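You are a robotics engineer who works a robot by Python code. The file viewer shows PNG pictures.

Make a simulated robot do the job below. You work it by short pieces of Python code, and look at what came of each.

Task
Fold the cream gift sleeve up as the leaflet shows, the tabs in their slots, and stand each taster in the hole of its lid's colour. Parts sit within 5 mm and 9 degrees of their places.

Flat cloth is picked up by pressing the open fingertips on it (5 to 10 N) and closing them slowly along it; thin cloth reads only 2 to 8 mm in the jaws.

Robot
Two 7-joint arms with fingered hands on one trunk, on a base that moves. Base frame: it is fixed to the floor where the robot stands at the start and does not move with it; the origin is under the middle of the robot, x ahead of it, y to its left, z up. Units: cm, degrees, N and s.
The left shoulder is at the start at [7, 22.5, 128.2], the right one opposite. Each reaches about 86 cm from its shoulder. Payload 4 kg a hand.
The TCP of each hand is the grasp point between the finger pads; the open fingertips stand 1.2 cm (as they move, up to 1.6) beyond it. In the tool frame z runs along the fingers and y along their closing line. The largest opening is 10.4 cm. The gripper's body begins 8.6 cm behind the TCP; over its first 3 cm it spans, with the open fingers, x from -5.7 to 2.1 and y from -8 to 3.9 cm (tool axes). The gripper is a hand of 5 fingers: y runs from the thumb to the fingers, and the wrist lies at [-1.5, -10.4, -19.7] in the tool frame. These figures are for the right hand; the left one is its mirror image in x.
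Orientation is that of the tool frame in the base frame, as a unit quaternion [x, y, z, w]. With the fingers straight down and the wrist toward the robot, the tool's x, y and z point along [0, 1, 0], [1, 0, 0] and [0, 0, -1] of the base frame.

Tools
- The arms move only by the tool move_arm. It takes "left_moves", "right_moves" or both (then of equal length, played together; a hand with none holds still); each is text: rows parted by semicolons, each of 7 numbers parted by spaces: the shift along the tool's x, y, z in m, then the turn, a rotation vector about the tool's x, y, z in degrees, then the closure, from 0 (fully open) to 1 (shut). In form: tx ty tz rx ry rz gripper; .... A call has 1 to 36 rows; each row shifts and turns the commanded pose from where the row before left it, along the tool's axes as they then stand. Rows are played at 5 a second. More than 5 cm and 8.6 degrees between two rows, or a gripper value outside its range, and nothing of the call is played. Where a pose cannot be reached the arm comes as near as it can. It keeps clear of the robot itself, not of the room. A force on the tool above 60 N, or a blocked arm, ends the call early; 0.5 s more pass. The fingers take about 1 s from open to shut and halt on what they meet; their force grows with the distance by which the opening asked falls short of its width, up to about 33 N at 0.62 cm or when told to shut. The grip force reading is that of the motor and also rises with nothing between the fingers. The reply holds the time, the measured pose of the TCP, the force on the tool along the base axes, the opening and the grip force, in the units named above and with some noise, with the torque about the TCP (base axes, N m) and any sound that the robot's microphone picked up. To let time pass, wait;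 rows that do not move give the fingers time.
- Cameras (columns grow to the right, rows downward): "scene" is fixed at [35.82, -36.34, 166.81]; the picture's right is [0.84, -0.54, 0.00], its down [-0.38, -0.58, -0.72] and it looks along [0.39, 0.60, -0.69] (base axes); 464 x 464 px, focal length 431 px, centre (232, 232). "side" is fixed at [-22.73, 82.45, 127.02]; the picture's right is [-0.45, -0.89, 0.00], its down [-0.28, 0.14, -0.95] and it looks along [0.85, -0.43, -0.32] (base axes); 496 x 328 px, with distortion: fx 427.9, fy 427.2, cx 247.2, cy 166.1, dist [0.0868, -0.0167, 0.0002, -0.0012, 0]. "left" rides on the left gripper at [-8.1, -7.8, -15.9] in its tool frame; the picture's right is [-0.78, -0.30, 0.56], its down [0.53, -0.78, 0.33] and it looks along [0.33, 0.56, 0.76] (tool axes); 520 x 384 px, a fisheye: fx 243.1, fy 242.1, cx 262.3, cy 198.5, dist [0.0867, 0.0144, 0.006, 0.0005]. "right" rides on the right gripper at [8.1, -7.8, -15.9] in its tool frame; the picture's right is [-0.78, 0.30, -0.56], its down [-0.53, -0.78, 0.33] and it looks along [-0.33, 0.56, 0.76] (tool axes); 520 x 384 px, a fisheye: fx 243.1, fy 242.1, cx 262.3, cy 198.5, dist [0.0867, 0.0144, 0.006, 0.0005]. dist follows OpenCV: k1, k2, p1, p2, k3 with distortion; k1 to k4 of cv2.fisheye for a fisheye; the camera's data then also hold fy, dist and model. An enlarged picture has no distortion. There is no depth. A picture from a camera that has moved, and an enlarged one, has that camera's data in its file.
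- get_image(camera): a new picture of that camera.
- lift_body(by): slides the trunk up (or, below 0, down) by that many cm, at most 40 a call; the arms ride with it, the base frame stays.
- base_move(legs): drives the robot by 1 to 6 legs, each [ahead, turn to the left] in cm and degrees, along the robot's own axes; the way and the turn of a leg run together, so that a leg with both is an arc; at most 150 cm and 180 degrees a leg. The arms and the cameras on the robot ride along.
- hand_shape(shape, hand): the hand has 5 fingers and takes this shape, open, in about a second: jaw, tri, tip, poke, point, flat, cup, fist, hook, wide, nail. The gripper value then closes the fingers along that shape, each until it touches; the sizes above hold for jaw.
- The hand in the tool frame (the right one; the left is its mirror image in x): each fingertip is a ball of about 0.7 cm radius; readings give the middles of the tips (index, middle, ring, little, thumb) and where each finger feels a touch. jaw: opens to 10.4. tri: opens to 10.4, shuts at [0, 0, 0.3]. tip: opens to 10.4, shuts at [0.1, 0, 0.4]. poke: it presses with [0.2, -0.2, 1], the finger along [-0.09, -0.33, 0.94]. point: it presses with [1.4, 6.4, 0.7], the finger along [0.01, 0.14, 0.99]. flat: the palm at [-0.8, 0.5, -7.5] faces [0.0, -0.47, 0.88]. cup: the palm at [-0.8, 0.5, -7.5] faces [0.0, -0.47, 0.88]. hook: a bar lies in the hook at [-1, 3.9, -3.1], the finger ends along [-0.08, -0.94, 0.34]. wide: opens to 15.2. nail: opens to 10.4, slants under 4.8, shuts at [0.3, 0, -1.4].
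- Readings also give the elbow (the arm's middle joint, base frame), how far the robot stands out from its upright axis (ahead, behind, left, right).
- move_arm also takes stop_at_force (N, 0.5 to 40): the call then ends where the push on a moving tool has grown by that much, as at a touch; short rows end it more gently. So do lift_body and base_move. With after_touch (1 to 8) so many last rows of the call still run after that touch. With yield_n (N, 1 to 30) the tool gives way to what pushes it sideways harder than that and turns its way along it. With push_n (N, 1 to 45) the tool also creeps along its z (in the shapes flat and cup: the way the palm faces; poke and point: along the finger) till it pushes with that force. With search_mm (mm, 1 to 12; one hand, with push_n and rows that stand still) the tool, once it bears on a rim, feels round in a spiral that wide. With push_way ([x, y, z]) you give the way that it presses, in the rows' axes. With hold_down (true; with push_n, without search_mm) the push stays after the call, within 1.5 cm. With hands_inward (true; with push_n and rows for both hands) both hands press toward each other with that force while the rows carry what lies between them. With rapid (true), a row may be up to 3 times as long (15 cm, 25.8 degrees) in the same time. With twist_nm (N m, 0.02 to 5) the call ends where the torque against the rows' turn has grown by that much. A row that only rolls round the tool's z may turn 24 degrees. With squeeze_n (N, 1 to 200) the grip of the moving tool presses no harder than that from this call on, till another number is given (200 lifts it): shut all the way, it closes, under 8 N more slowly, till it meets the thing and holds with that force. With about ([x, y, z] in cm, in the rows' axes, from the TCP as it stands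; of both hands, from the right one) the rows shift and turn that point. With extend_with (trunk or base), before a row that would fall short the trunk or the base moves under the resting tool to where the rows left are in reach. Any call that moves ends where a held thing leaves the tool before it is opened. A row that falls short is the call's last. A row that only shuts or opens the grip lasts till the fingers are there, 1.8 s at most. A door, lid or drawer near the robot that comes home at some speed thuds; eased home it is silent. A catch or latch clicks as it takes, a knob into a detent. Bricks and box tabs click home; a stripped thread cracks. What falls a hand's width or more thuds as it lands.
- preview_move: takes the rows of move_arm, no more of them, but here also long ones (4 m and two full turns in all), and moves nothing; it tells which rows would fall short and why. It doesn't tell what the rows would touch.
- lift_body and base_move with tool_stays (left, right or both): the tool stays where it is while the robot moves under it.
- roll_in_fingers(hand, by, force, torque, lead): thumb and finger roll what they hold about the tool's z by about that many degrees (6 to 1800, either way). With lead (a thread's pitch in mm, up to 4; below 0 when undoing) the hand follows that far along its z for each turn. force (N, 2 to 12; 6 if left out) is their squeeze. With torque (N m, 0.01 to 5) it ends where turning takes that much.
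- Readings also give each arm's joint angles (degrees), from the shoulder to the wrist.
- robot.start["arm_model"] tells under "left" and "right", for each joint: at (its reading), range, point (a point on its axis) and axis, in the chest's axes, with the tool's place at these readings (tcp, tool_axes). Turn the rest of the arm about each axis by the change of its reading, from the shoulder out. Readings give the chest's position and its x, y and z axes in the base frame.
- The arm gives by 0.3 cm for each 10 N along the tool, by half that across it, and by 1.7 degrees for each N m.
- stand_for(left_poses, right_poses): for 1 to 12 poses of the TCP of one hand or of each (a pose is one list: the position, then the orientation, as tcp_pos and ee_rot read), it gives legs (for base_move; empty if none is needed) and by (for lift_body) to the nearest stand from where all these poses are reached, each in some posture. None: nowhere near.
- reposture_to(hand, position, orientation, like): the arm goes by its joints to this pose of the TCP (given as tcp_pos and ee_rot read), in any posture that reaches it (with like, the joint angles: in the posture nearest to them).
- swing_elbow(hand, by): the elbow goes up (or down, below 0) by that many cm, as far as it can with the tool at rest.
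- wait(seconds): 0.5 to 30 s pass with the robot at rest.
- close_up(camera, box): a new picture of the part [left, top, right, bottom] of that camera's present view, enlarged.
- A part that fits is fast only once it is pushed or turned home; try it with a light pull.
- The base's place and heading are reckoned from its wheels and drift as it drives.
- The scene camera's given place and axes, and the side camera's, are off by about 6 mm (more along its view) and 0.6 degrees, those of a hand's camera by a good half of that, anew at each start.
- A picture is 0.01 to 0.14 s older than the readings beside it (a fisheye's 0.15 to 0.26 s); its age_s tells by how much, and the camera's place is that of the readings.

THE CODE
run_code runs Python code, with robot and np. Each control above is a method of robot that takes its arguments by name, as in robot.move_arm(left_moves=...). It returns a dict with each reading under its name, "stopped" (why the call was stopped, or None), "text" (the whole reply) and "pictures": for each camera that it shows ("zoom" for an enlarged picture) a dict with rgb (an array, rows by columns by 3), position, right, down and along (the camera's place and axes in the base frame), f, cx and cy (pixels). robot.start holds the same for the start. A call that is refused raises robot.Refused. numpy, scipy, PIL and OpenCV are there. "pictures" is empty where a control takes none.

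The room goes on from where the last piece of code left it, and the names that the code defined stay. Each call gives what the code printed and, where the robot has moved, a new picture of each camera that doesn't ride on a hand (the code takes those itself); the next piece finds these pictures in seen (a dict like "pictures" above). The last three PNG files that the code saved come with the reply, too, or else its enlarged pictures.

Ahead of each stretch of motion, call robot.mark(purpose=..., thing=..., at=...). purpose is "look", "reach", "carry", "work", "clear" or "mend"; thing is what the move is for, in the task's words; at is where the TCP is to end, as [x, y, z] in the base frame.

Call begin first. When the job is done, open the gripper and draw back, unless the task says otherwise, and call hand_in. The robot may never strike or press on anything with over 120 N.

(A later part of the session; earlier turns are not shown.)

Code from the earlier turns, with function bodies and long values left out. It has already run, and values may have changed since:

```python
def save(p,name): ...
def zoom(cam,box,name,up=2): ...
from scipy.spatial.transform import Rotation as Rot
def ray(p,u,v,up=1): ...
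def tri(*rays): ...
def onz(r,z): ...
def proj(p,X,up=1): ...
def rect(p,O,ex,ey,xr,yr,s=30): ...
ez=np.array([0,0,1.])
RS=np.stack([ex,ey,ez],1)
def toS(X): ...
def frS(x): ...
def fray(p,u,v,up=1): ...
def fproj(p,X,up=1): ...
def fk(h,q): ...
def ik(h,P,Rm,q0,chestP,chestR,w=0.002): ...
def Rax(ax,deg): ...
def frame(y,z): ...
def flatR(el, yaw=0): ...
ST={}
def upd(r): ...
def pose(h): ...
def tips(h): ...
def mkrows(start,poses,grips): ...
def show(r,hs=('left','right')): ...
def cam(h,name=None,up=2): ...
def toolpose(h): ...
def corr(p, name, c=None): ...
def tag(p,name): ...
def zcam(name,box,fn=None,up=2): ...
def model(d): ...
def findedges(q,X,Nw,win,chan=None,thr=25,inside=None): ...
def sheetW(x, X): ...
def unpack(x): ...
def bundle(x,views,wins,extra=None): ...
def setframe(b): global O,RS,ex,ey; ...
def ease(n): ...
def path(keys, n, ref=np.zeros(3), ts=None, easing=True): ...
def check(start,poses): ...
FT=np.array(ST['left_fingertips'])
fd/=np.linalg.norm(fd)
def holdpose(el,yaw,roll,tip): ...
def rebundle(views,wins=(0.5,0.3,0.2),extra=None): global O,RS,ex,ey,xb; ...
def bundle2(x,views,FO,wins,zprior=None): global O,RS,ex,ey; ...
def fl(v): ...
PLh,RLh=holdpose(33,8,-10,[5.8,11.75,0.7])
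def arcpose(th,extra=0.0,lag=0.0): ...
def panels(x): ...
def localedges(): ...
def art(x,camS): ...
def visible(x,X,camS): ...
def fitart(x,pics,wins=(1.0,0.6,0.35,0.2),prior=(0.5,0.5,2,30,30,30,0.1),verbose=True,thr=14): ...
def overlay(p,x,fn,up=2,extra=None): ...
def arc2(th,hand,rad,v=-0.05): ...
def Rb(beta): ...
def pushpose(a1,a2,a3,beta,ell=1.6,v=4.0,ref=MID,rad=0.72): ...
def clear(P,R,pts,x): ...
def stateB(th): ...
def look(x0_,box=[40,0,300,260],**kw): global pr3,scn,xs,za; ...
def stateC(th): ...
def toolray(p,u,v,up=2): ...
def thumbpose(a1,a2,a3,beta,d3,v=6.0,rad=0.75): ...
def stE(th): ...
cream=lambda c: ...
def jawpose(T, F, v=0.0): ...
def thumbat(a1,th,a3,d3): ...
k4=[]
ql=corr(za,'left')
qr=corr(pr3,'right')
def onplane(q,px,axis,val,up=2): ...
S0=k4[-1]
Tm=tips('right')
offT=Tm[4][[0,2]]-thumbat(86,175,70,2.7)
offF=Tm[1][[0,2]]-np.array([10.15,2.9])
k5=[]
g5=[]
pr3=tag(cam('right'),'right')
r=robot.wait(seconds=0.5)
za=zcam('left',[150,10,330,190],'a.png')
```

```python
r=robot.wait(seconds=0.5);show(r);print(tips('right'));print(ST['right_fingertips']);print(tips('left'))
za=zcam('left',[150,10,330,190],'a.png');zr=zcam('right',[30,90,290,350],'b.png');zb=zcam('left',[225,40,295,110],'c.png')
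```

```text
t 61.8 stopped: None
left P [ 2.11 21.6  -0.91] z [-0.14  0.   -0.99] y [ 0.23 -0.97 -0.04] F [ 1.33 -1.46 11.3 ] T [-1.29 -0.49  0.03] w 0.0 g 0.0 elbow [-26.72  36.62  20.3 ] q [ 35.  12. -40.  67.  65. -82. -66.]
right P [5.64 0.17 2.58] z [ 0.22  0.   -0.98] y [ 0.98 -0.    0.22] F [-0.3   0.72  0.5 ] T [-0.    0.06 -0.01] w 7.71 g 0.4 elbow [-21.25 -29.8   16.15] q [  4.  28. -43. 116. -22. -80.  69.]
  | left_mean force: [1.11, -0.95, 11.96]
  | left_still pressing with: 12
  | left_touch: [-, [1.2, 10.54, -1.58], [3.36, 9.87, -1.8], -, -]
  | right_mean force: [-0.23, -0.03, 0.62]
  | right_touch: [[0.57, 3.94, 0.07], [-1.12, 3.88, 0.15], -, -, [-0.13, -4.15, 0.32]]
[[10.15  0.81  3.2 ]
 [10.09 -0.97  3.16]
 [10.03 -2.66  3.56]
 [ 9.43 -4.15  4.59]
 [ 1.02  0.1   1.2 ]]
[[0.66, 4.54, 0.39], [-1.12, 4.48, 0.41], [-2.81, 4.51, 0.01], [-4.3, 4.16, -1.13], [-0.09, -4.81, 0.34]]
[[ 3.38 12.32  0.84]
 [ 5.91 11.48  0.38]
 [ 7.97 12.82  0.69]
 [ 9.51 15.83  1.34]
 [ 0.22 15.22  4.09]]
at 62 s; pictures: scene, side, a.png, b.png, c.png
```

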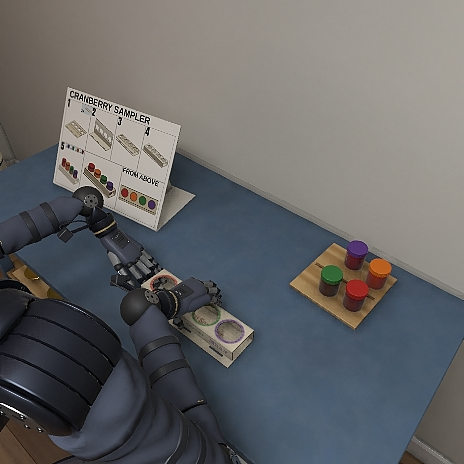

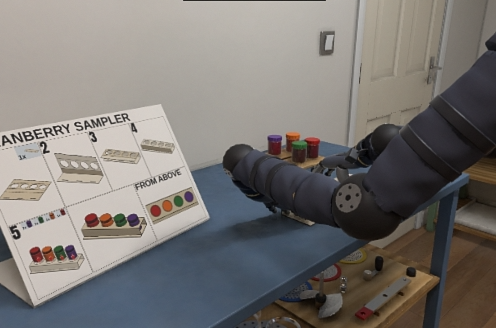

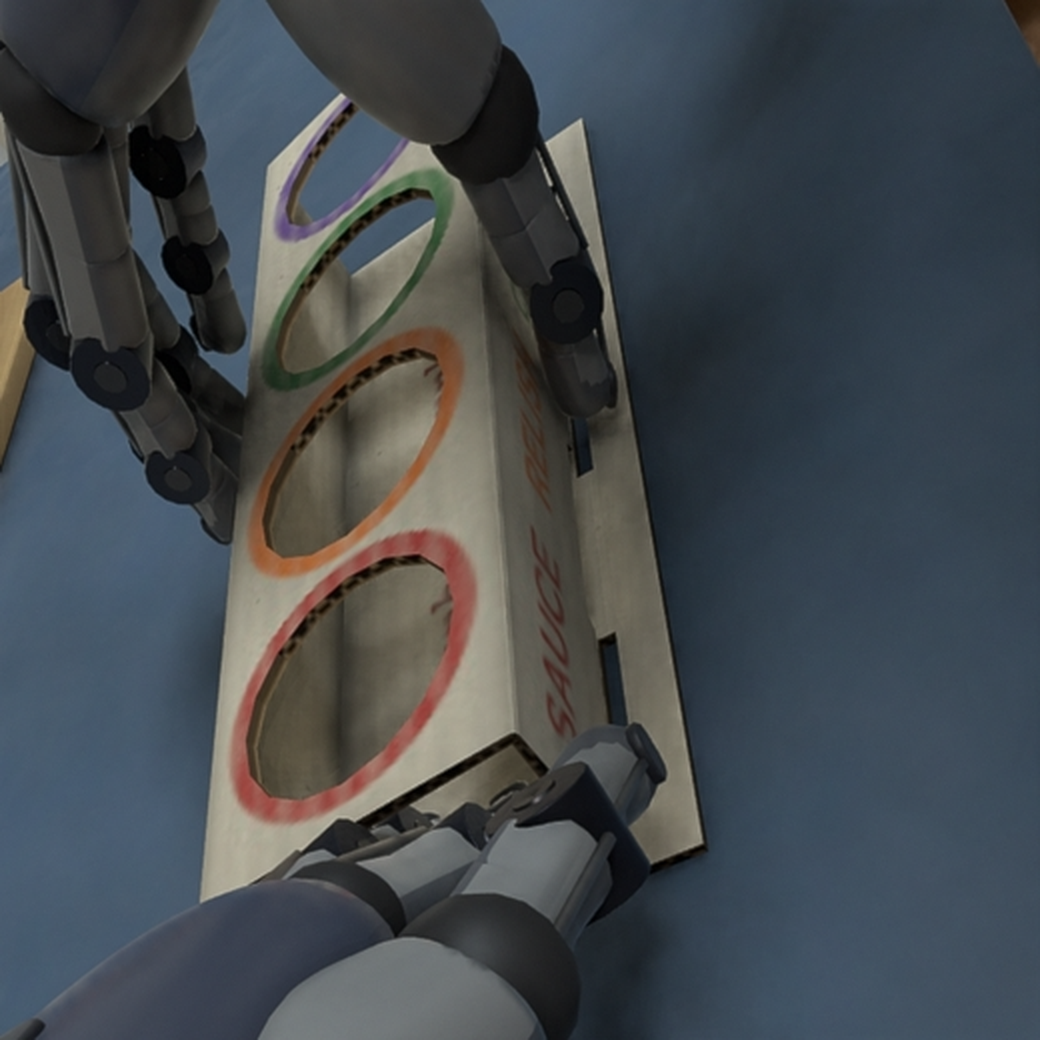

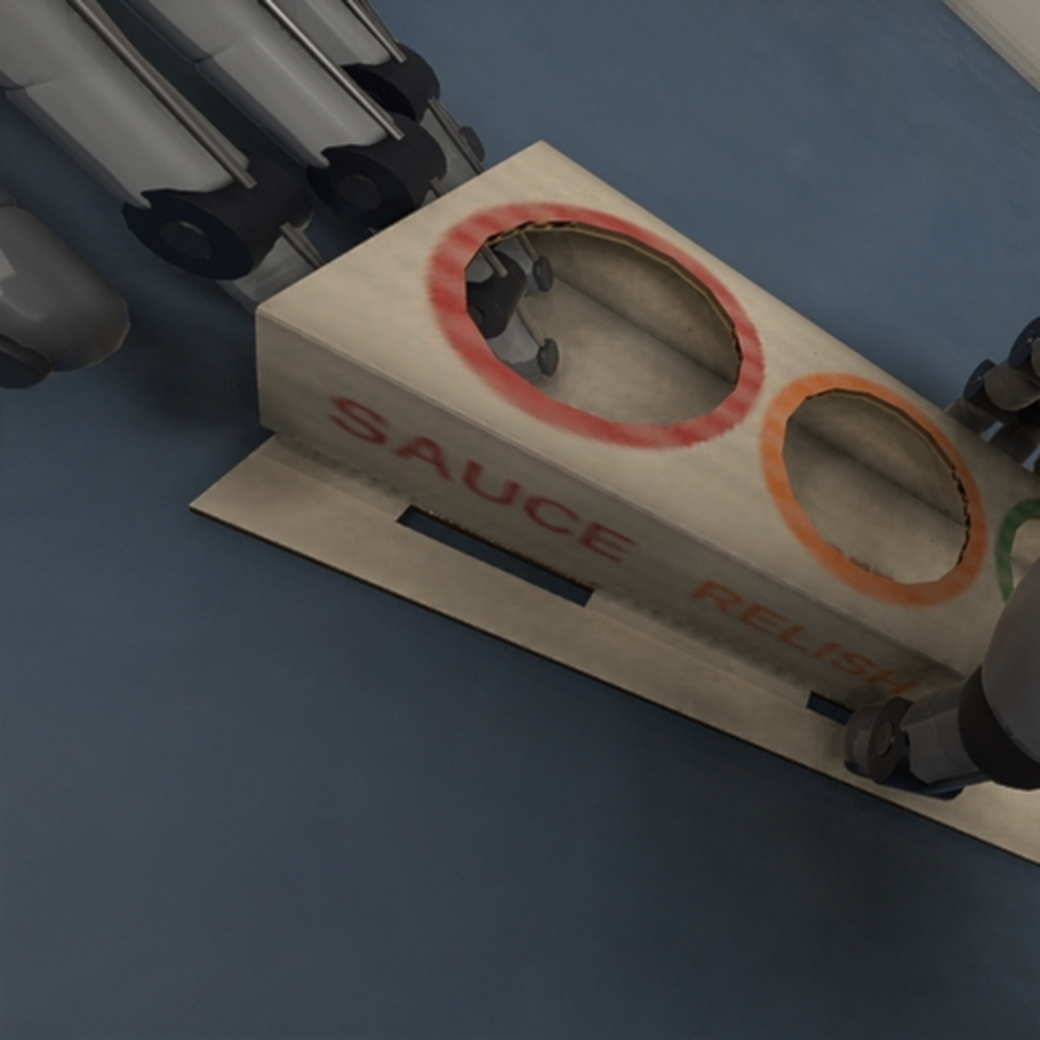

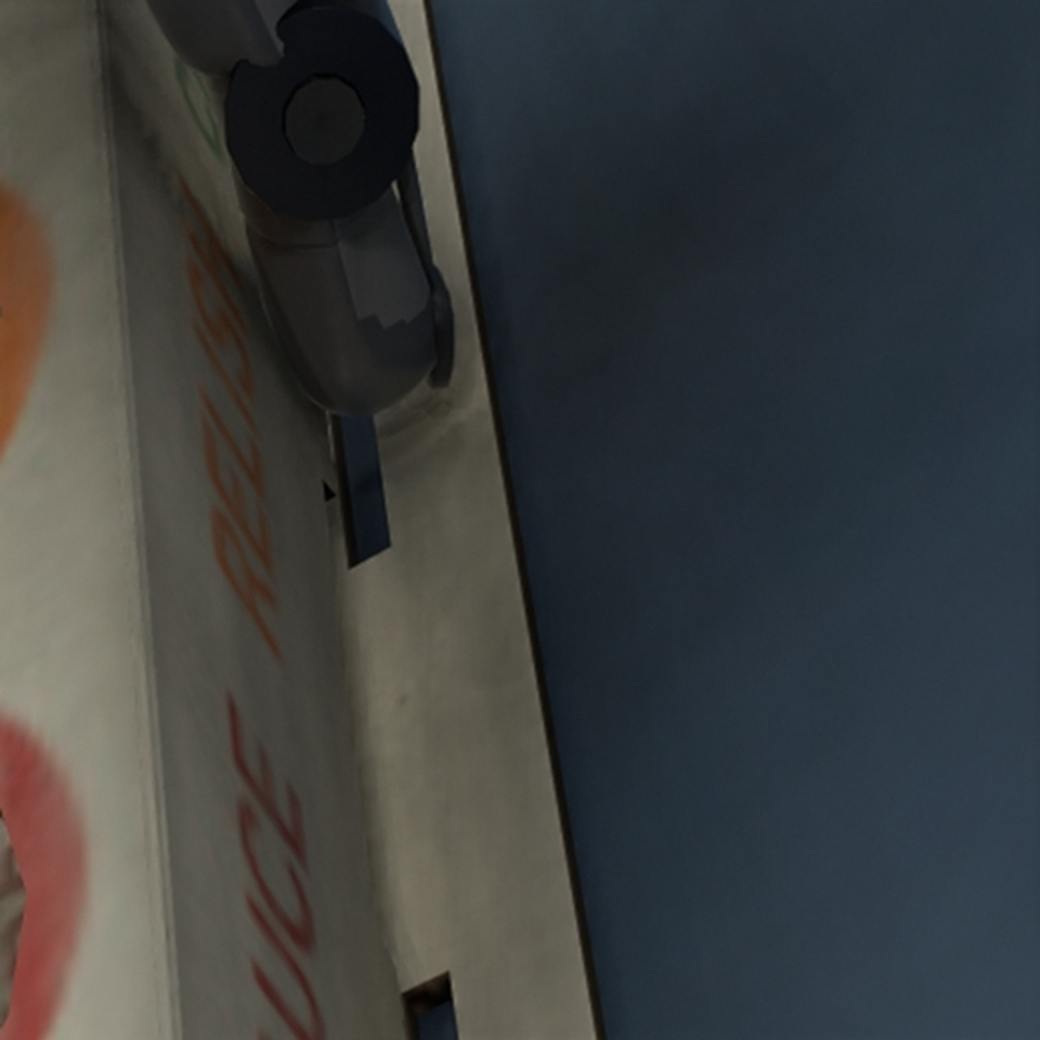

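```python
def prof(za,pts):
    q=corr(za,'left')
    for nme,a,vv in pts: print(nme,onplane(q,a,1,vv))
prof(za,[('h2L',(200,903),14),('h3L',(515,735),14),('baseL',(701,845),14),('h2R',(266,165),-14),('baseR',(580,119),-14),('h1R',(352,273),-14)])
qr=corr(zr,'right');print('R: h2L',onplane(qr,(542,140),1,14),'h3L',onplane(qr,(258,309),1,14),'wallL',onplane(qr,(261,424),1,14),'baseL',onplane(qr,(190,505),1,14),'slot front',onplane(qr,(396,522),2,0),onplane(qr,(585,605),2,0))
qb=corr(zb,'left');print('mid tab corner',onplane(qb,(335,496),1,1.6),'wall edge',onplane(qb,(326,480),1,1.75),'slot',onplane(qb,(350,569),2,0),onplane(qb,(390,546),2,0))
sl_=pose('left');tl=tips('left');ax=np.cross(RLh@fd,ez);ax/=np.linalg.norm(ax)
def rotabout(P,R,c,ax,deg): Q=Rax(ax,deg);return c+Q@(P-c),Q@R
kk=[rotabout(*sl_,tl[1],ax,d) for d in(1.5,4,6.5,8.5,9,9)]
print((kk[-1][1]@fd),kk[-1][0]+np.array(ST['left_fingertips'])@kk[-1][1].T)
```

```text
h2L [ 8.88 14.    3.92]
h3L [ 1.66 14.    4.41]
baseL [ 0.24 14.    0.21]
h2R [  9.49 -14.     3.59]
baseR [  0.53 -14.     0.03]
h1R [  9.18 -14.     0.  ]
R: h2L [ 9.69 14.    2.98] h3L [ 1.83 14.    3.59] wallL [ 1.82 14.   -0.06] baseL [ 0.32 14.   -0.97] slot front [ 1.19 11.11  0.  ] [1.28 7.25 0.  ]
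mid tab corner [1.79 1.6  0.57] wall edge [1.75 1.75 0.83] slot [1.97 1.79 0.  ] [1.54 1.77 0.  ]
[ 0.15 -0.92 -0.36] [[ 3.38 12.37  0.65]
 [ 5.91 11.48  0.38]
 [ 7.96 12.86  0.52]
 [ 9.49 15.94  0.73]
 [ 0.15 15.74  3.34]]
at 62 s; pictures: none, as the robot has not moved
```

```python
S0=k5[-1];GQ=g5[-1]
k6=[(S0[0]+np.array([-d,0,0]),S0[1]) for d in(0.14,0.28)]
robot.mark(purpose='work',thing='tabs of the cream gift sleeve',at=fl(frS(k6[-1][0])))
r=robot.move_arm(right_moves=mkrows(S0,k6,GQ));show(r,['right']);print(tips('right')[[0,1,4]])
zb=zcam('left',[225,40,295,110],'c.png')
sl_=pose('left');tl=tips('left');Rlow=rotabout(*sl_,tl[1],ax,9)[1]
Ppr,Rpr=holdpose(30,8,-2,[2.5,7.0,5.4])
def at(tip,R): return (np.array(tip,float)-R@FT[1],R)
t0=sl_[0]+sl_[1]@FT[1];print(t0)
keys=[sl_,at(t0+[0,0.25,0.45],Rlow),at([5.6,15.3,1.5],Rlow),at([4.6,15.6,4.6],Rlow),at([3.6,13.0,6.0],Rpr),(Ppr,Rpr)]
kL=path(keys,16,ref=FT[1],ts=[0,0.16,0.38,0.57,0.73,1]);print(check(sl_,kL));print(np.array([P+R@FT[1] for P,R in kL]))
pv=robot.preview_move(left_moves=mkrows(sl_,kL,0));print(pv['text'].split('\n')[0])
```

```text
t 62.7 stopped: None
right P [5.36 0.13 2.48] z [ 0.22  0.   -0.98] y [ 0.98 -0.    0.22] F [0.49 0.58 0.4 ] T [0.01 0.06 0.03] w 7.62 g 0.8 elbow [-21.47 -29.49  16.35] q [  4.  28. -43. 116. -23. -80.  69.]
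  | left_still pressing with: 12
  | left_touch: [-, [1.13, 10.54, -1.55], -, -, -]
  | right_touch: [[0.7, 3.88, 0.1], [-1.03, 3.93, 0.31], [-2.8, 4.06, -0.1], -, [0.05, -4.1, 0.36]]
  | right joints allow a turn about the tool's z of: [80.0, -300.0]
[[ 9.88  0.77  3.09]
 [ 9.82 -1.01  3.05]
 [ 0.73  0.14  1.03]]
[ 6.02 11.5   0.56]
(np.float64(1.84), np.float64(6.08))
[[ 6.02 11.51  0.64]
 [ 6.02 11.55  0.76]
 [ 6.02 11.65  0.91]
 [ 6.01 11.92  1.07]
 [ 5.92 13.21  1.19]
 [ 5.73 14.84  1.35]
 [ 5.47 15.39  1.82]
 [ 5.02 15.55  3.4 ]
 [ 4.52 15.56  4.76]
 [ 3.98 14.34  5.68]
 [ 3.53 12.74  6.  ]
 [ 3.19 11.31  5.98]
 [ 2.91  9.93  5.9 ]
 [ 2.71  8.69  5.75]
 [ 2.58  7.68  5.56]
 [ 2.5   7.    5.4 ]]
every row is in reach
at 63 s; pictures: scene, side, c.png
```

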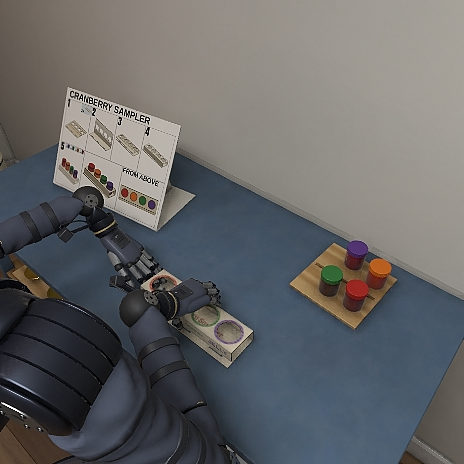

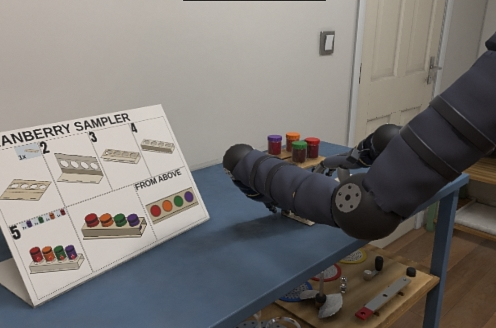

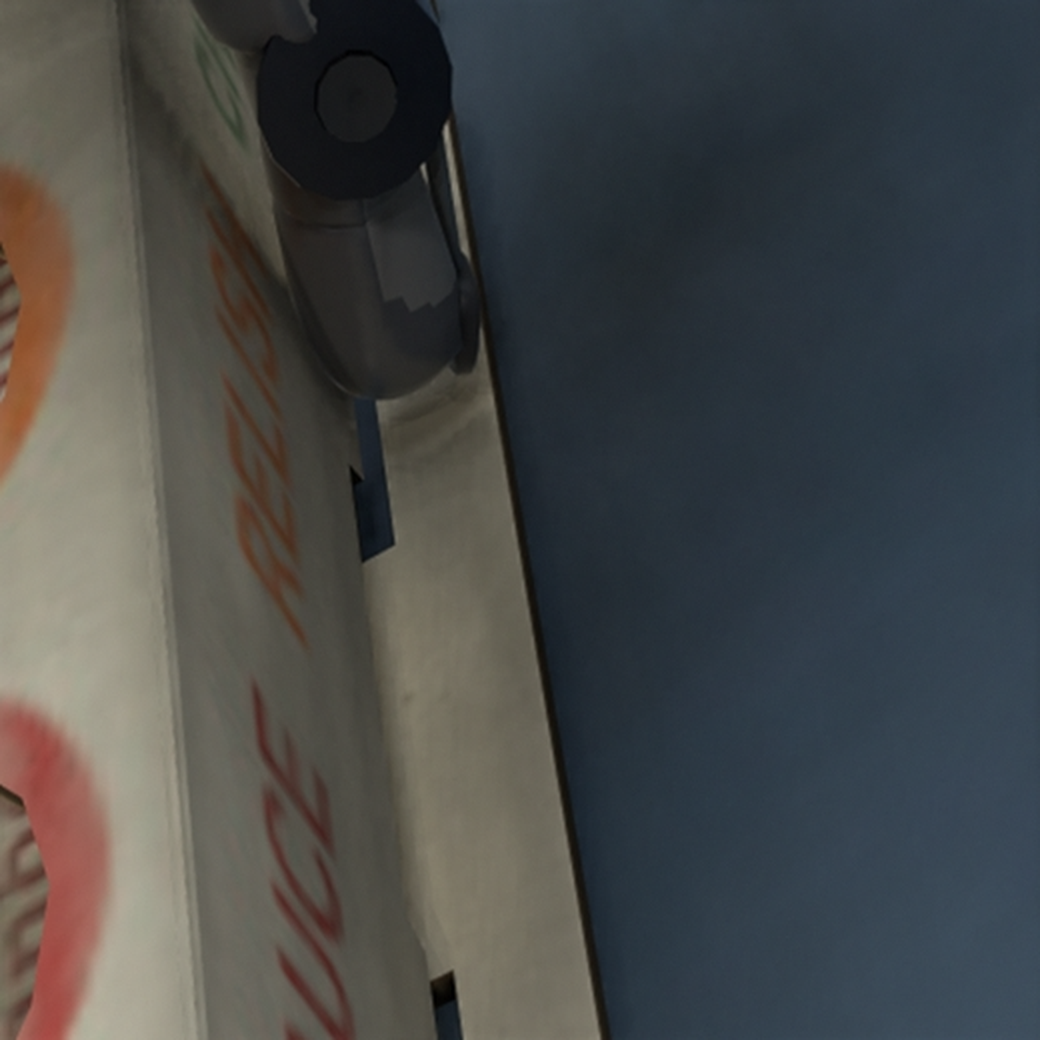

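```python
def cmdtips(h,rows=None,g=0):
    pv=robot.preview_move(**{h+'_moves':rows or '0 0 0 0 0 0 %.3f'%g})
    return np.array([toS(t) for t in pv[h+' fingertips at the last pose, as now bent (base frame)']])
print(cmdtips('left'));print(tips('left'))
print(cmdtips('left',mkrows(sl_,kL,0)));print(Ppr+np.array(ST['left_fingertips'])@Rpr.T)
```

```text
[[ 3.25 12.53 -0.31]
 [ 5.64 11.79 -0.91]
 [ 7.54 13.19 -0.71]
 [ 9.25 16.01  0.09]
 [ 0.03 15.31  2.99]]
[[ 3.51 12.29  0.98]
 [ 5.94 11.48  0.37]
 [ 7.88 13.    0.72]
 [ 9.54 15.83  1.33]
 [ 0.26 15.21  4.1 ]]
[[-0.13  8.03  4.19]
 [ 2.2   7.1   3.79]
 [ 4.23  8.25  4.29]
 [ 6.1  10.91  5.29]
 [-3.39 11.03  7.19]]
[[ 0.04  7.99  5.56]
 [ 2.44  6.99  5.2 ]
 [ 4.45  8.34  5.78]
 [ 6.27 11.01  6.61]
 [-3.27 11.15  8.38]]
at 63 s; pictures: scene, side
```

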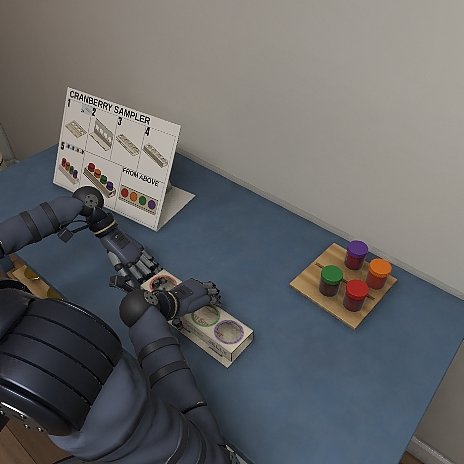

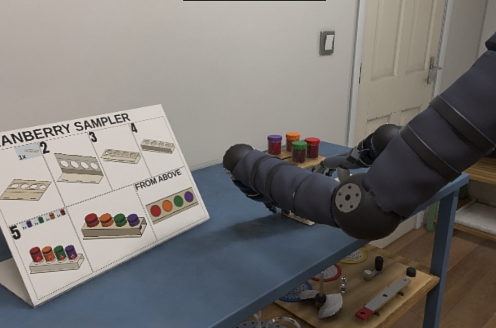

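```python
def cmdpose(h,R=None,g=0):
    Tc=cmdtips(h,g=g);F=np.array(ST[h+'_fingertips'])
    if R is None:
        R=Rot.align_vectors(Tc-Tc.mean(0),F-F.mean(0))[0].as_matrix()
    return (Tc-F@R.T).mean(0),R
c0=cmdpose('left');print(np.degrees(Rot.from_matrix(c0[1].T@RLh).magnitude()))
c0=cmdpose('left',RLh);t0=c0[0]+c0[1]@FT[1];print(t0)
Rlow=holdpose(26,8,-8,[0,0,0])[1]
keys=[c0,at([5.75,11.75,0.95],Rlow),at([5.45,15.3,1.5],Rlow),at([4.6,15.6,4.7],Rlow),at([3.6,13.0,6.0],Rpr),(Ppr,Rpr)]
kL=path(keys,16,ref=FT[1],ts=[0,0.17,0.38,0.57,0.73,1]);print(check(c0,kL));print(np.array([P+R@FT[1] for P,R in kL])[:8])
L_=mkrows(c0,kL,0);print(cmdtips('left',L_)[1])
robot.mark(purpose='reach',thing='top of the cream gift sleeve',at=fl(frS(Ppr)))
r=robot.move_arm(left_moves=L_);show(r);print(tips('left'));print(tips('right')[[0,1,4]])
za=zcam('left',[150,30,370,250],'a.png');zr=zcam('right',[30,90,290,350],'b.png');scn=zcam('scene',[190,300,270,380],'c.png')
```

```text
0.7386109426270605
[ 5.69 11.75 -0.82]
(np.float64(1.8), np.float64(3.69))
[[ 5.71 11.75 -0.45]
 [ 5.74 11.75  0.07]
 [ 5.75 11.75  0.63]
 [ 5.75 11.8   1.01]
 [ 5.69 12.99  1.18]
 [ 5.55 14.78  1.34]
 [ 5.35 15.4   1.85]
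 [ 4.97 15.55  3.49]]
[2.51 7.11 5.29]
t 66.4 stopped: None
left P [-0.17 17.31  3.81] z [-0.04  0.02 -1.  ] y [ 0.17 -0.99 -0.03] F [ 0.38 -0.12  1.3 ] T [ 0.   -0.02  0.  ] w 0.0 g 0.0 elbow [-28.84  37.13  19.3 ] q [ 32.  14. -41.  86.  62. -84. -58.]
right P [5.16 0.07 2.36] z [ 0.22 -0.   -0.98] y [ 0.98 -0.01  0.22] F [ 0.86 -0.27  0.1 ] T [-0.01  0.   -0.01] w 7.54 g 0.4 elbow [-21.47 -29.49  16.35] q [  4.  28. -43. 116. -23. -80.  69.]
  | right_touch: [[0.64, 3.98, 0.05], [-1.15, 3.86, 0.31], -, -, [-0.02, -4.17, 0.47]]
  | left joints allow a turn about the tool's z of: [140.0, -110.0]
[[ 0.34  7.88  5.53]
 [ 2.67  7.03  5.37]
 [ 4.73  8.3   5.87]
 [ 6.52 11.    6.7 ]
 [-3.02 11.04  8.48]]
[[ 9.68  0.7   2.97]
 [ 9.62 -1.08  2.94]
 [ 0.45  0.08  1.2 ]]
at 66 s; pictures: scene, side, a.png, b.png, c.png
```

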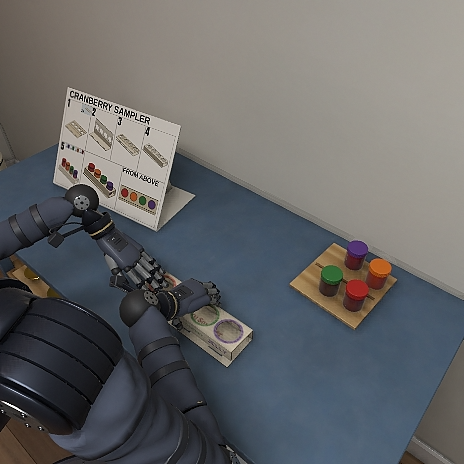

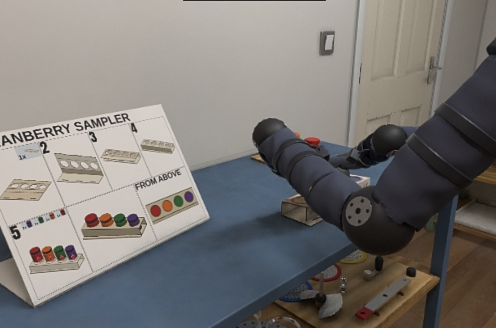

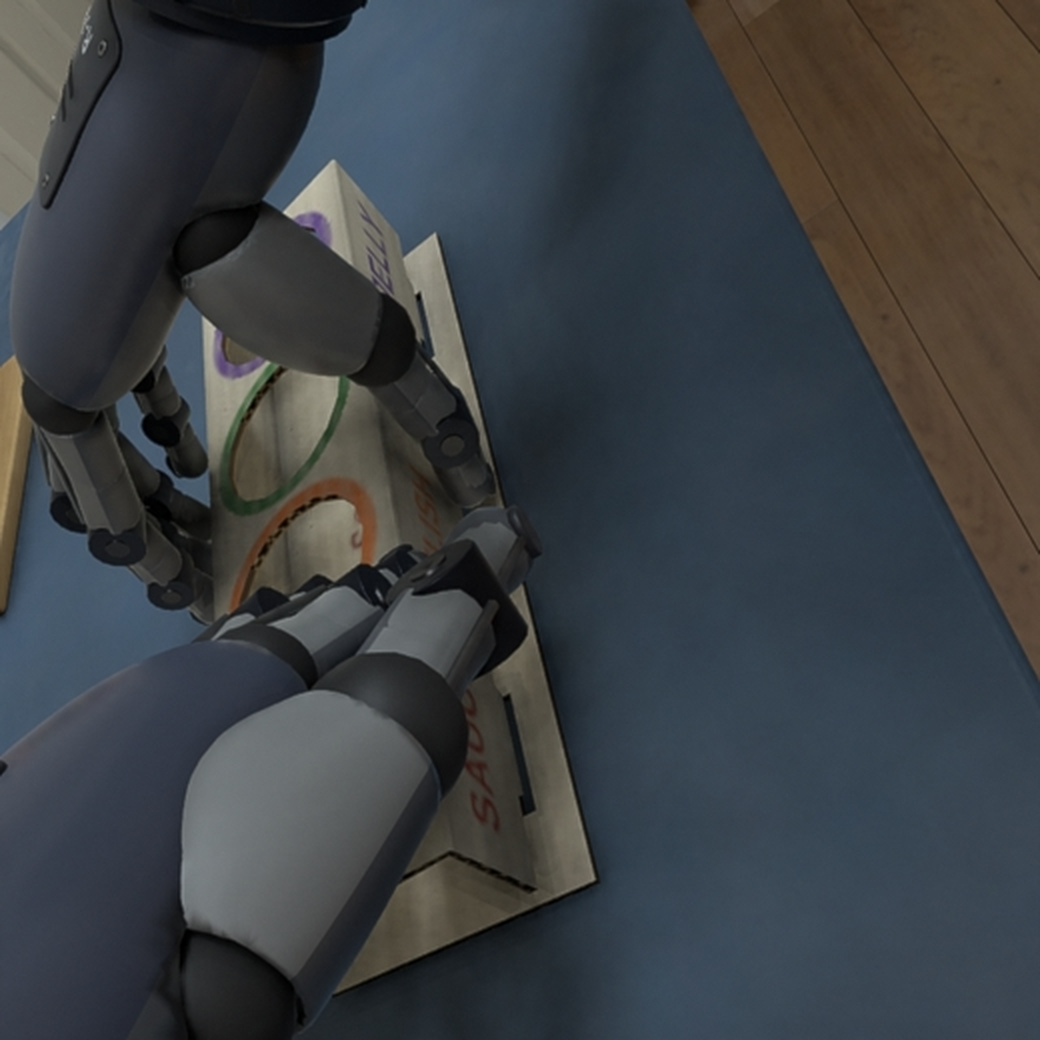

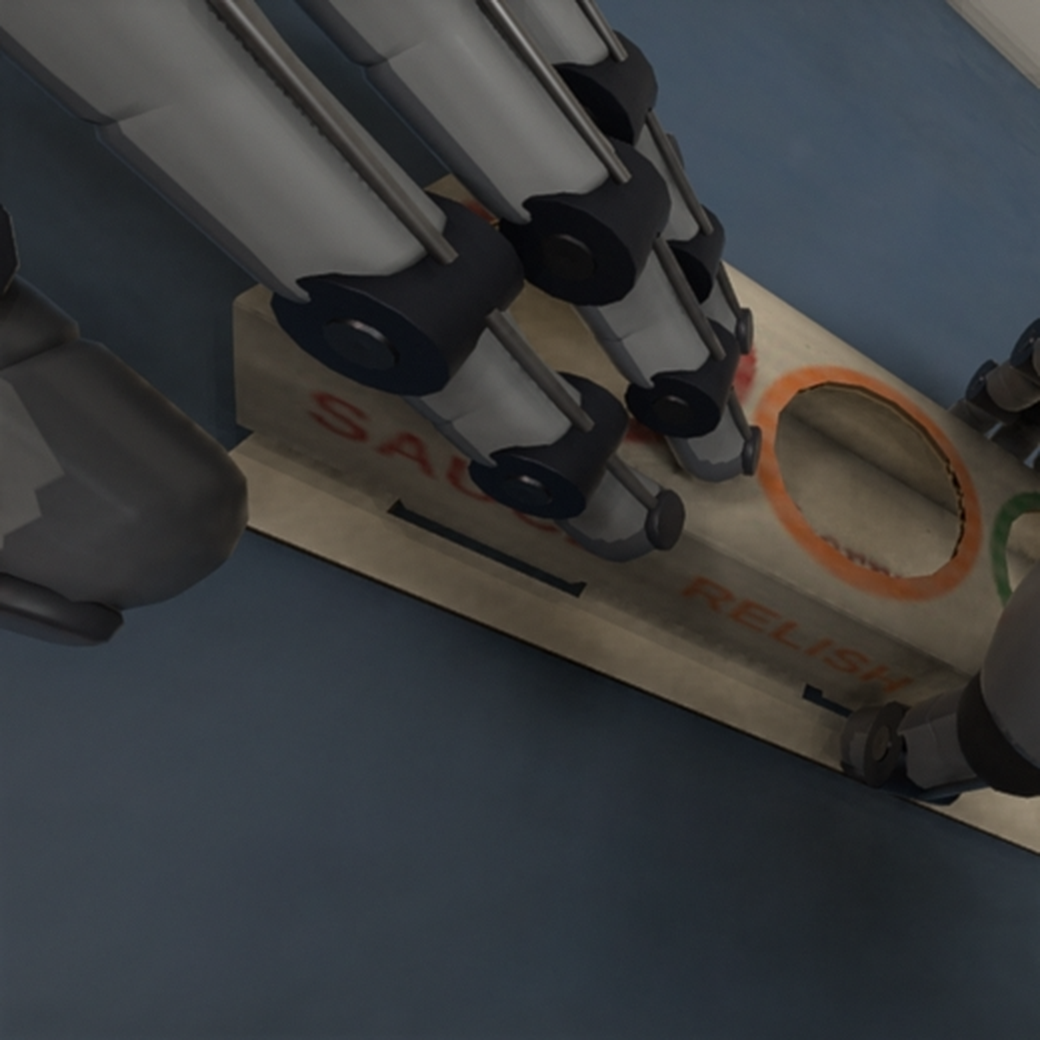

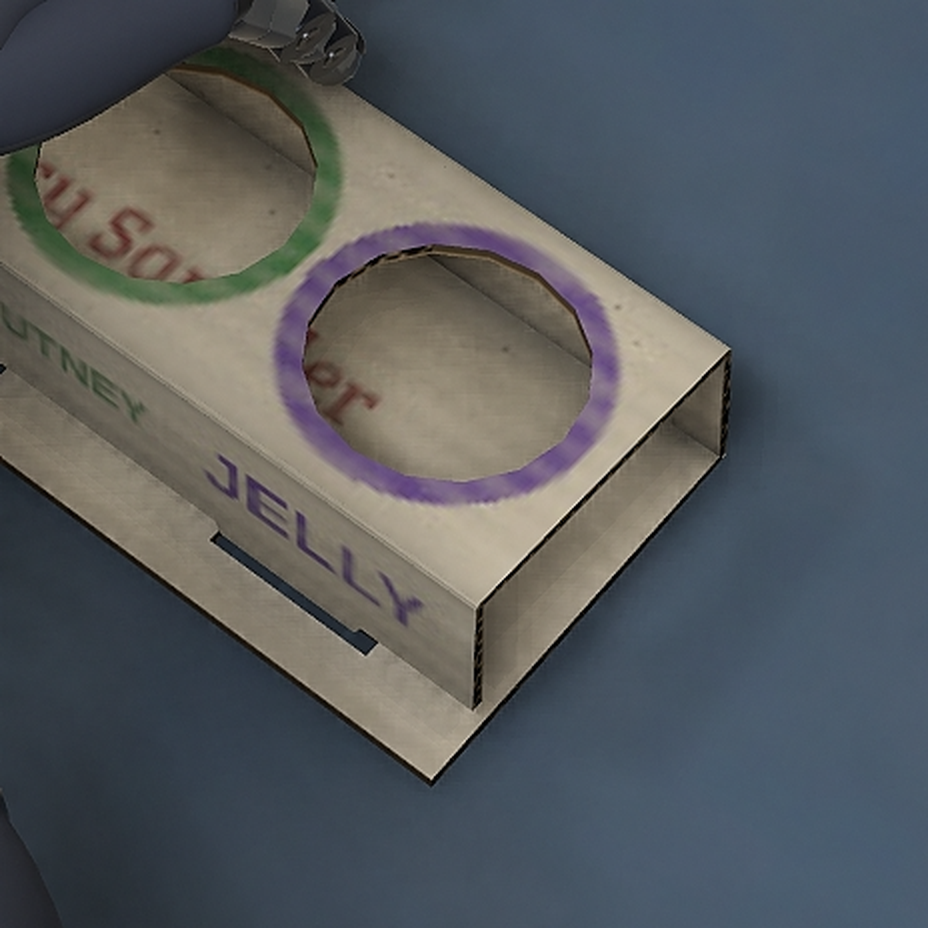

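```python
qs=corr(scn,'scene')
b0=onplane(qs,(431,779),2,0);print('base corner',b0,'slot',onplane(qs,(366,655),2,0)-b0,onplane(qs,(378,642),2,0)-b0)
for nme,px in[('wall',(472,710)),('h3',(477,607)),('h2',(727,348)),('h1',(722,455))]: print(nme,onplane(qs,px,1,b0[1])-b0)
zs=zcam('side',[270,185,330,230],'a.png');zb=zcam('left',[225,170,295,240],'b.png')
```

```text
base corner [  0.18 -14.24   0.  ] slot [1.15 2.57 0.  ] [1.5  2.57 0.  ]
wall [1.17 0.   0.89]
h3 [1.29 0.   4.33]
h2 [8.61 0.   4.05]
h1 [8.69 0.   0.28]
at 66 s; pictures: a.png, b.png
```

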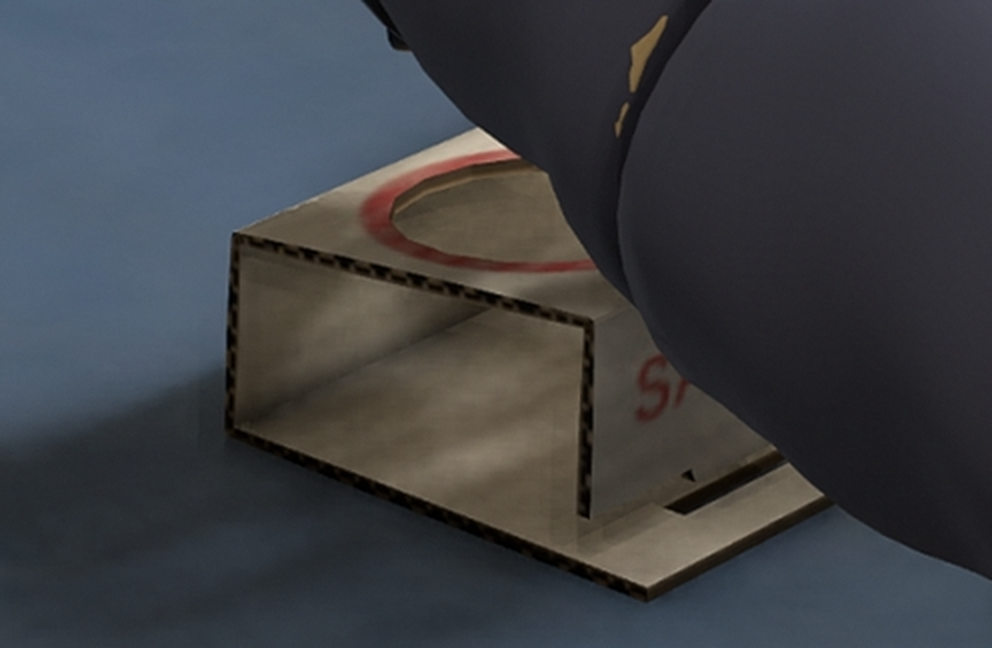

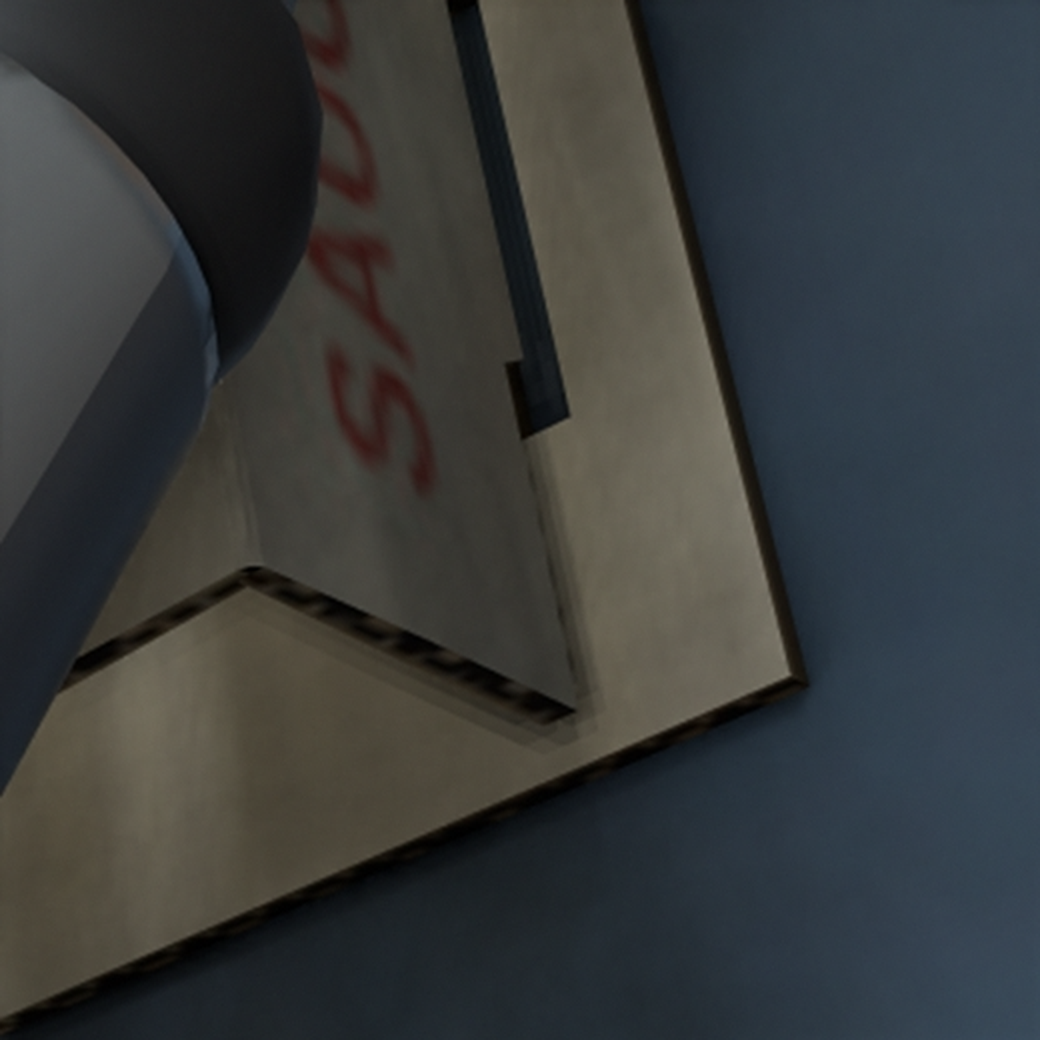

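```python
qs=corr(zs,'side');b0=onplane(qs,(648,589),2,0);print(b0,'slot',onplane(qs,(686,514),2,0)-b0,onplane(qs,(664,507),2,0)-b0)
for nme,px in[('wall',(590,519)),('wall in',(577,516)),('h3',(595,322)),('h2',(234,233)),('h1',(236,425))]: print(nme,onplane(qs,px,1,b0[1])-b0)
qs=corr(zb,'left');b0=onplane(qs,(790,674),2,0);print(b0,'slot',onplane(qs,(571,416),2,0)-b0)
for nme,px in[('wall',(577,710)),('wall in',(553,723)),('h3',(260,566))]: print(nme,onplane(qs,px,1,b0[1])-b0)
```

```text
[-0.34 13.79  0.  ] slot [ 1.29 -2.64 -0.  ] [ 1.71 -2.59 -0.  ]
wall [1.23 0.   0.82]
wall in [1.49 0.   0.78]
h3 [1.3  0.   4.27]
h2 [9.02 0.   3.47]
h1 [ 8.88  0.   -0.05]
[ 0.07 13.78  0.  ] slot [ 1.21 -2.53  0.  ]
wall [1.23 0.   0.75]
wall in [1.45 0.   0.71]
h3 [1.34 0.   4.17]
at 66 s; pictures: none, as the robot has not moved
```

```python
c0=(Ppr,Rpr)
robot.mark(purpose='work',thing='tabs of the cream gift sleeve',at=fl(frS(Ppr-[0,0,1.5])))
r=robot.move_arm(left_moves=mkrows(c0,[(Ppr+[-0.1,0,-0.2],Rpr)]*9,0),push_n=9,push_way=fl(Rpr.T@[0,0,-1]),hold_down=True);show(r);print(tips('left'));print(tips('right')[[0,1,4]])
zs=zcam('side',[270,185,330,230],'a.png');zb=zcam('left',[225,160,295,230],'b.png');scn=zcam('scene',[190,300,270,380],'c.png')
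```

```text
t 68.7 stopped: None
left P [-0.33 17.21  1.98] z [-0.03  0.01 -1.  ] y [ 0.16 -0.99 -0.01] F [-0.14  0.57  5.7 ] T [-0.65 -0.16 -0.04] w 0.0 g 0.2 elbow [-29.38  36.81  18.87] q [ 30.  14. -41.  84.  62. -82. -61.]
right P [5.13 0.06 2.35] z [ 0.22  0.   -0.98] y [ 0.98 -0.01  0.22] F [0.97 0.43 0.3 ] T [-0.01 -0.03  0.02] w 7.53 g 1.2 elbow [-21.51 -29.96  16.42] q [  4.  28. -43. 116. -23. -80.  69.]
  | left_mean force: [-1.03, 0.9, 3.79]
  | left_still pressing with: 9
  | left_touch: [-, [1.01, 10.75, -1.73], -, -, -]
  | right_mean force: [0.02, -0.39, 0.0]
  | right_touch: [-, [-1.1, 3.92, 0.3], -, -, [-0.08, -4.11, 0.39]]
  | left joints allow a turn about the tool's z of: [130.0, -100.0]
  | heard: click, click, click
[[ 0.2   7.83  4.07]
 [ 2.42  6.79  4.11]
 [ 4.53  8.24  4.26]
 [ 6.33 10.94  5.04]
 [-3.23 11.03  6.74]]
[[ 9.65  0.69  2.97]
 [ 9.58 -1.09  2.93]
 [ 0.42  0.07  1.18]]
at 69 s; pictures: scene, side, a.png, b.png, c.png
```

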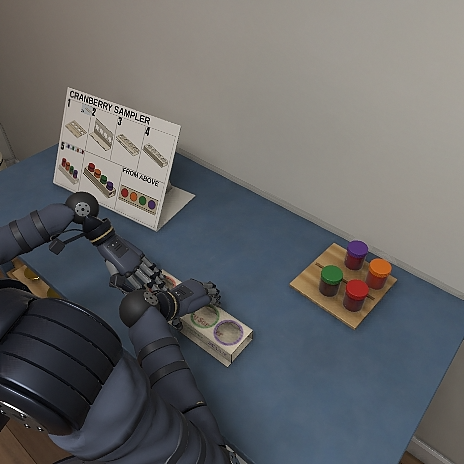

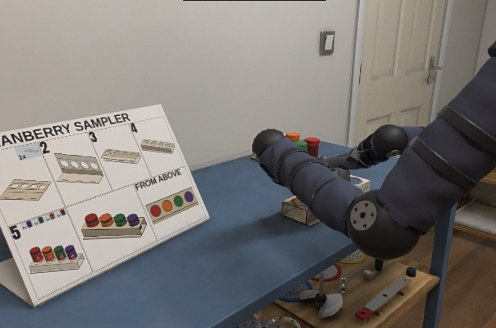

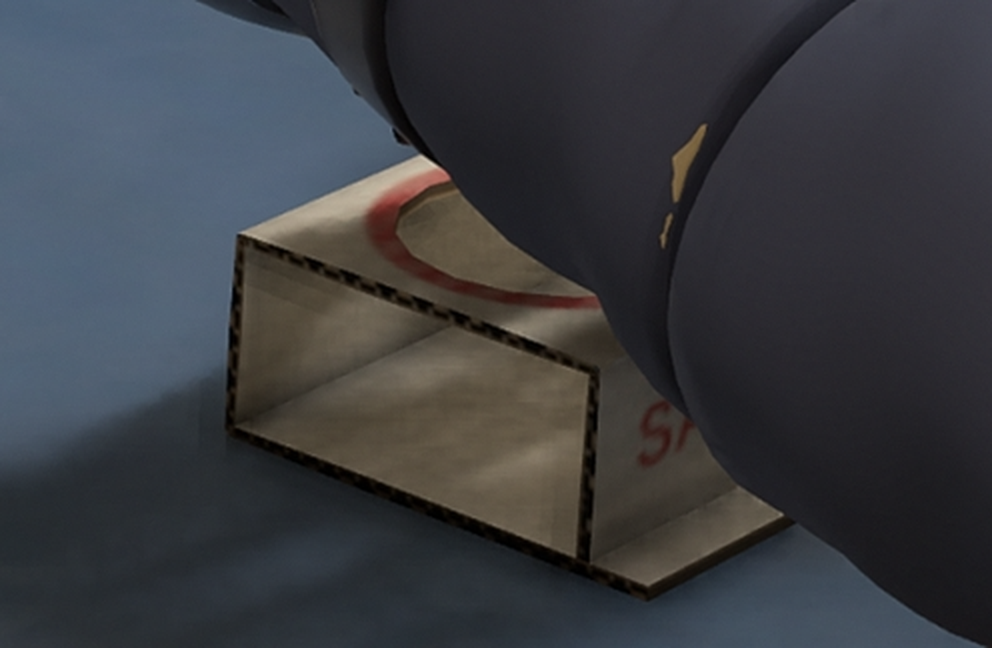

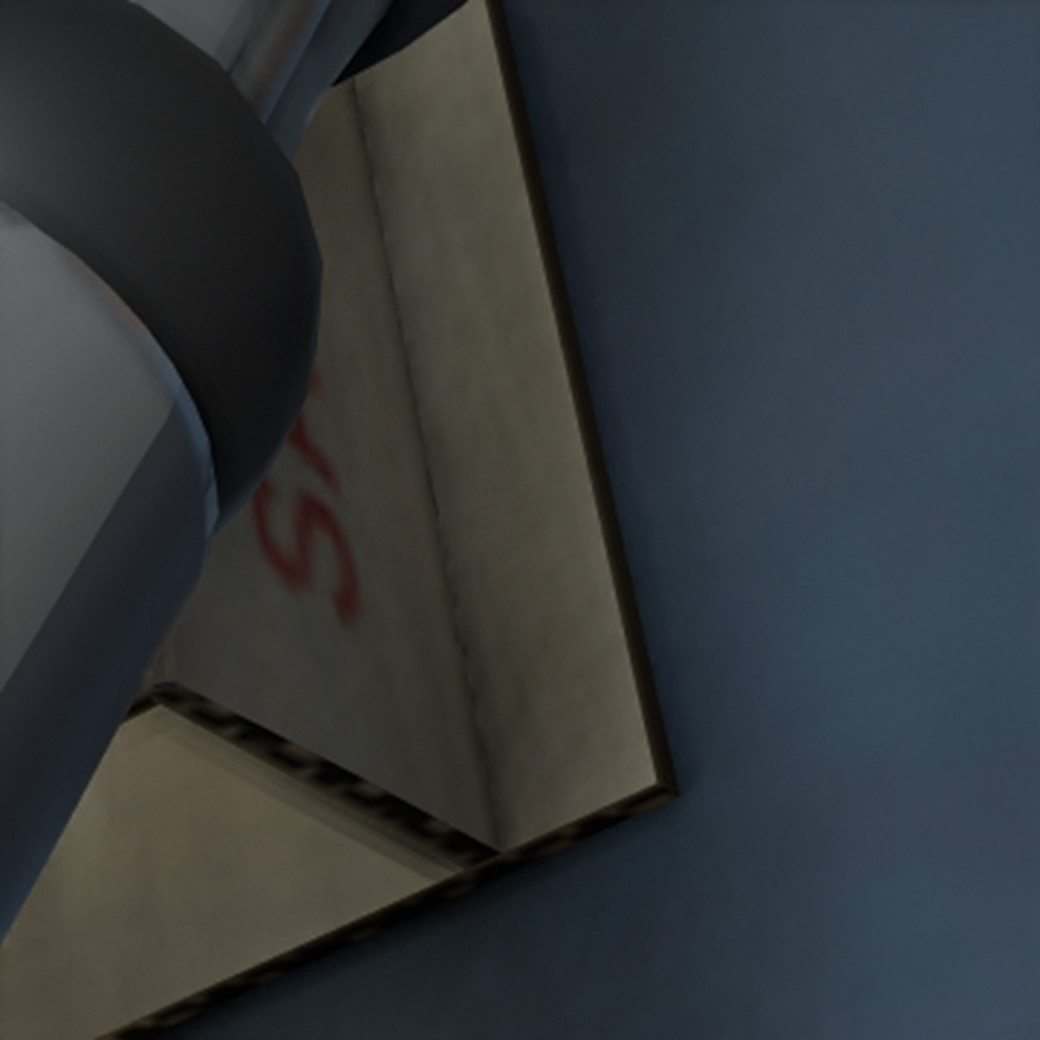

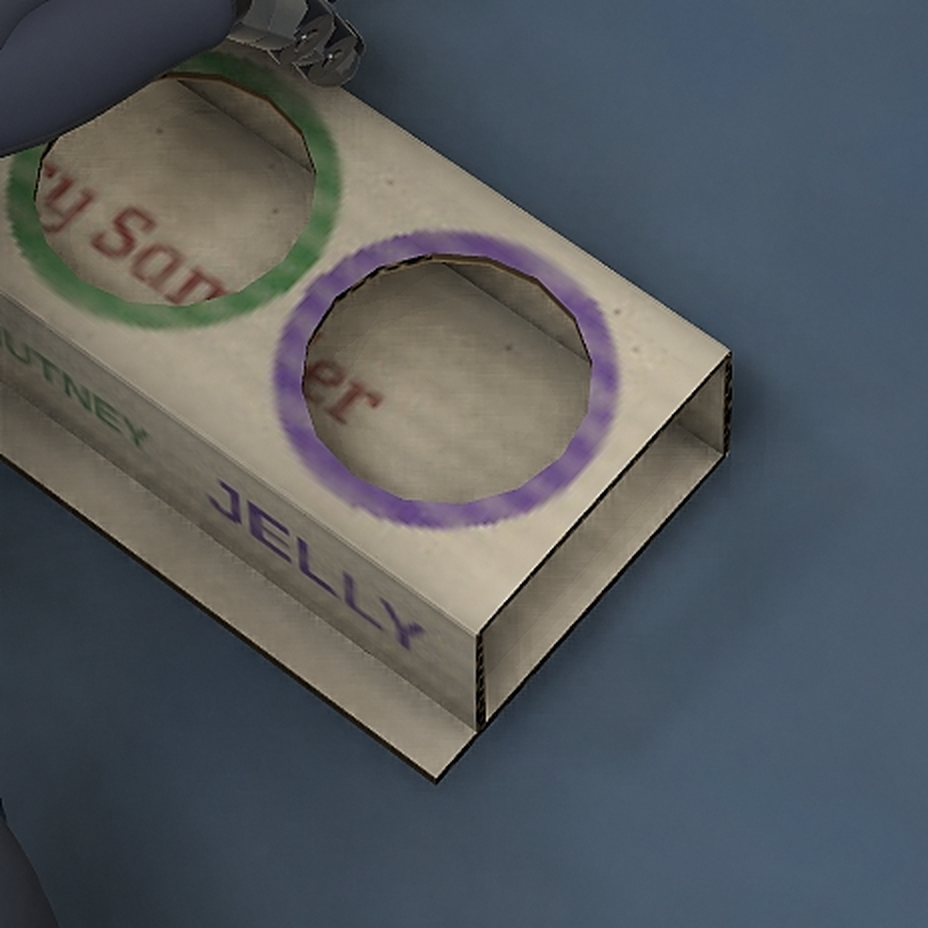

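```python
c0=cmdpose('left',Rpr);t0=c0[0]+c0[1]@FT[1];print(t0)
Rpark=holdpose(28,25,0,[0,0,0])[1]
keys=[c0,at([t0[0],t0[1]+0.3,6.0],Rpr),at([-3,25,16],Rpark)]
kL=path(keys,11,ref=FT[1],ts=[0,0.22,1]);print(check(c0,kL),kL[-1][0])
L_=mkrows(c0,kL,0);print(robot.preview_move(left_moves=L_)['text'].split('\n')[0])
robot.mark(purpose='clear',thing='cream gift sleeve',at=fl(frS(kL[-1][0])))
r=robot.move_arm(left_moves=L_);show(r);print(tips('left'))
pl4=tag(cam('left','a.png'),'left');zr=zcam('right',[30,90,290,350],'b.png');zj=zcam('right',[340,80,450,210],'c.png')
```

```text
[2.56 6.86 3.27]
(np.float64(3.63), np.float64(2.55)) [-8.54 34.18 13.93]
every row is in reach
t 71.4 stopped: None
left P [-8.89 33.93 13.97] z [ 0.   -0.01 -1.  ] y [ 0.43 -0.9   0.01] F [ 0.8  -0.46  0.7 ] T [0.03 0.01 0.01] w 0.0 g 0.0 elbow [-40.6   48.35  22.72] q [ 20.  40. -17. 112.  77. -90. -48.]
right P [5.15 0.07 2.35] z [ 0.22 -0.   -0.98] y [ 0.98 -0.01  0.22] F [ 0.85  0.05 -0.2 ] T [0.03 0.02 0.01] w 7.52 g 0.8 elbow [-21.51 -29.96  16.42] q [  4.  28. -43. 116. -23. -80.  69.]
  | right_touch: [-, [-1.11, 3.84, 0.19], -, -, [-0.04, -4.09, 0.35]]
  | left joints allow a turn about the tool's z of: [160.0, -140.0]
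[[ -5.89  24.93  16.2 ]
 [ -3.29  24.76  15.87]
 [ -1.8   26.67  16.49]
 [ -0.78  29.6   17.29]
 [-10.11  27.21  18.72]]
at 71 s; pictures: scene, side, a.png, b.png, c.png
```

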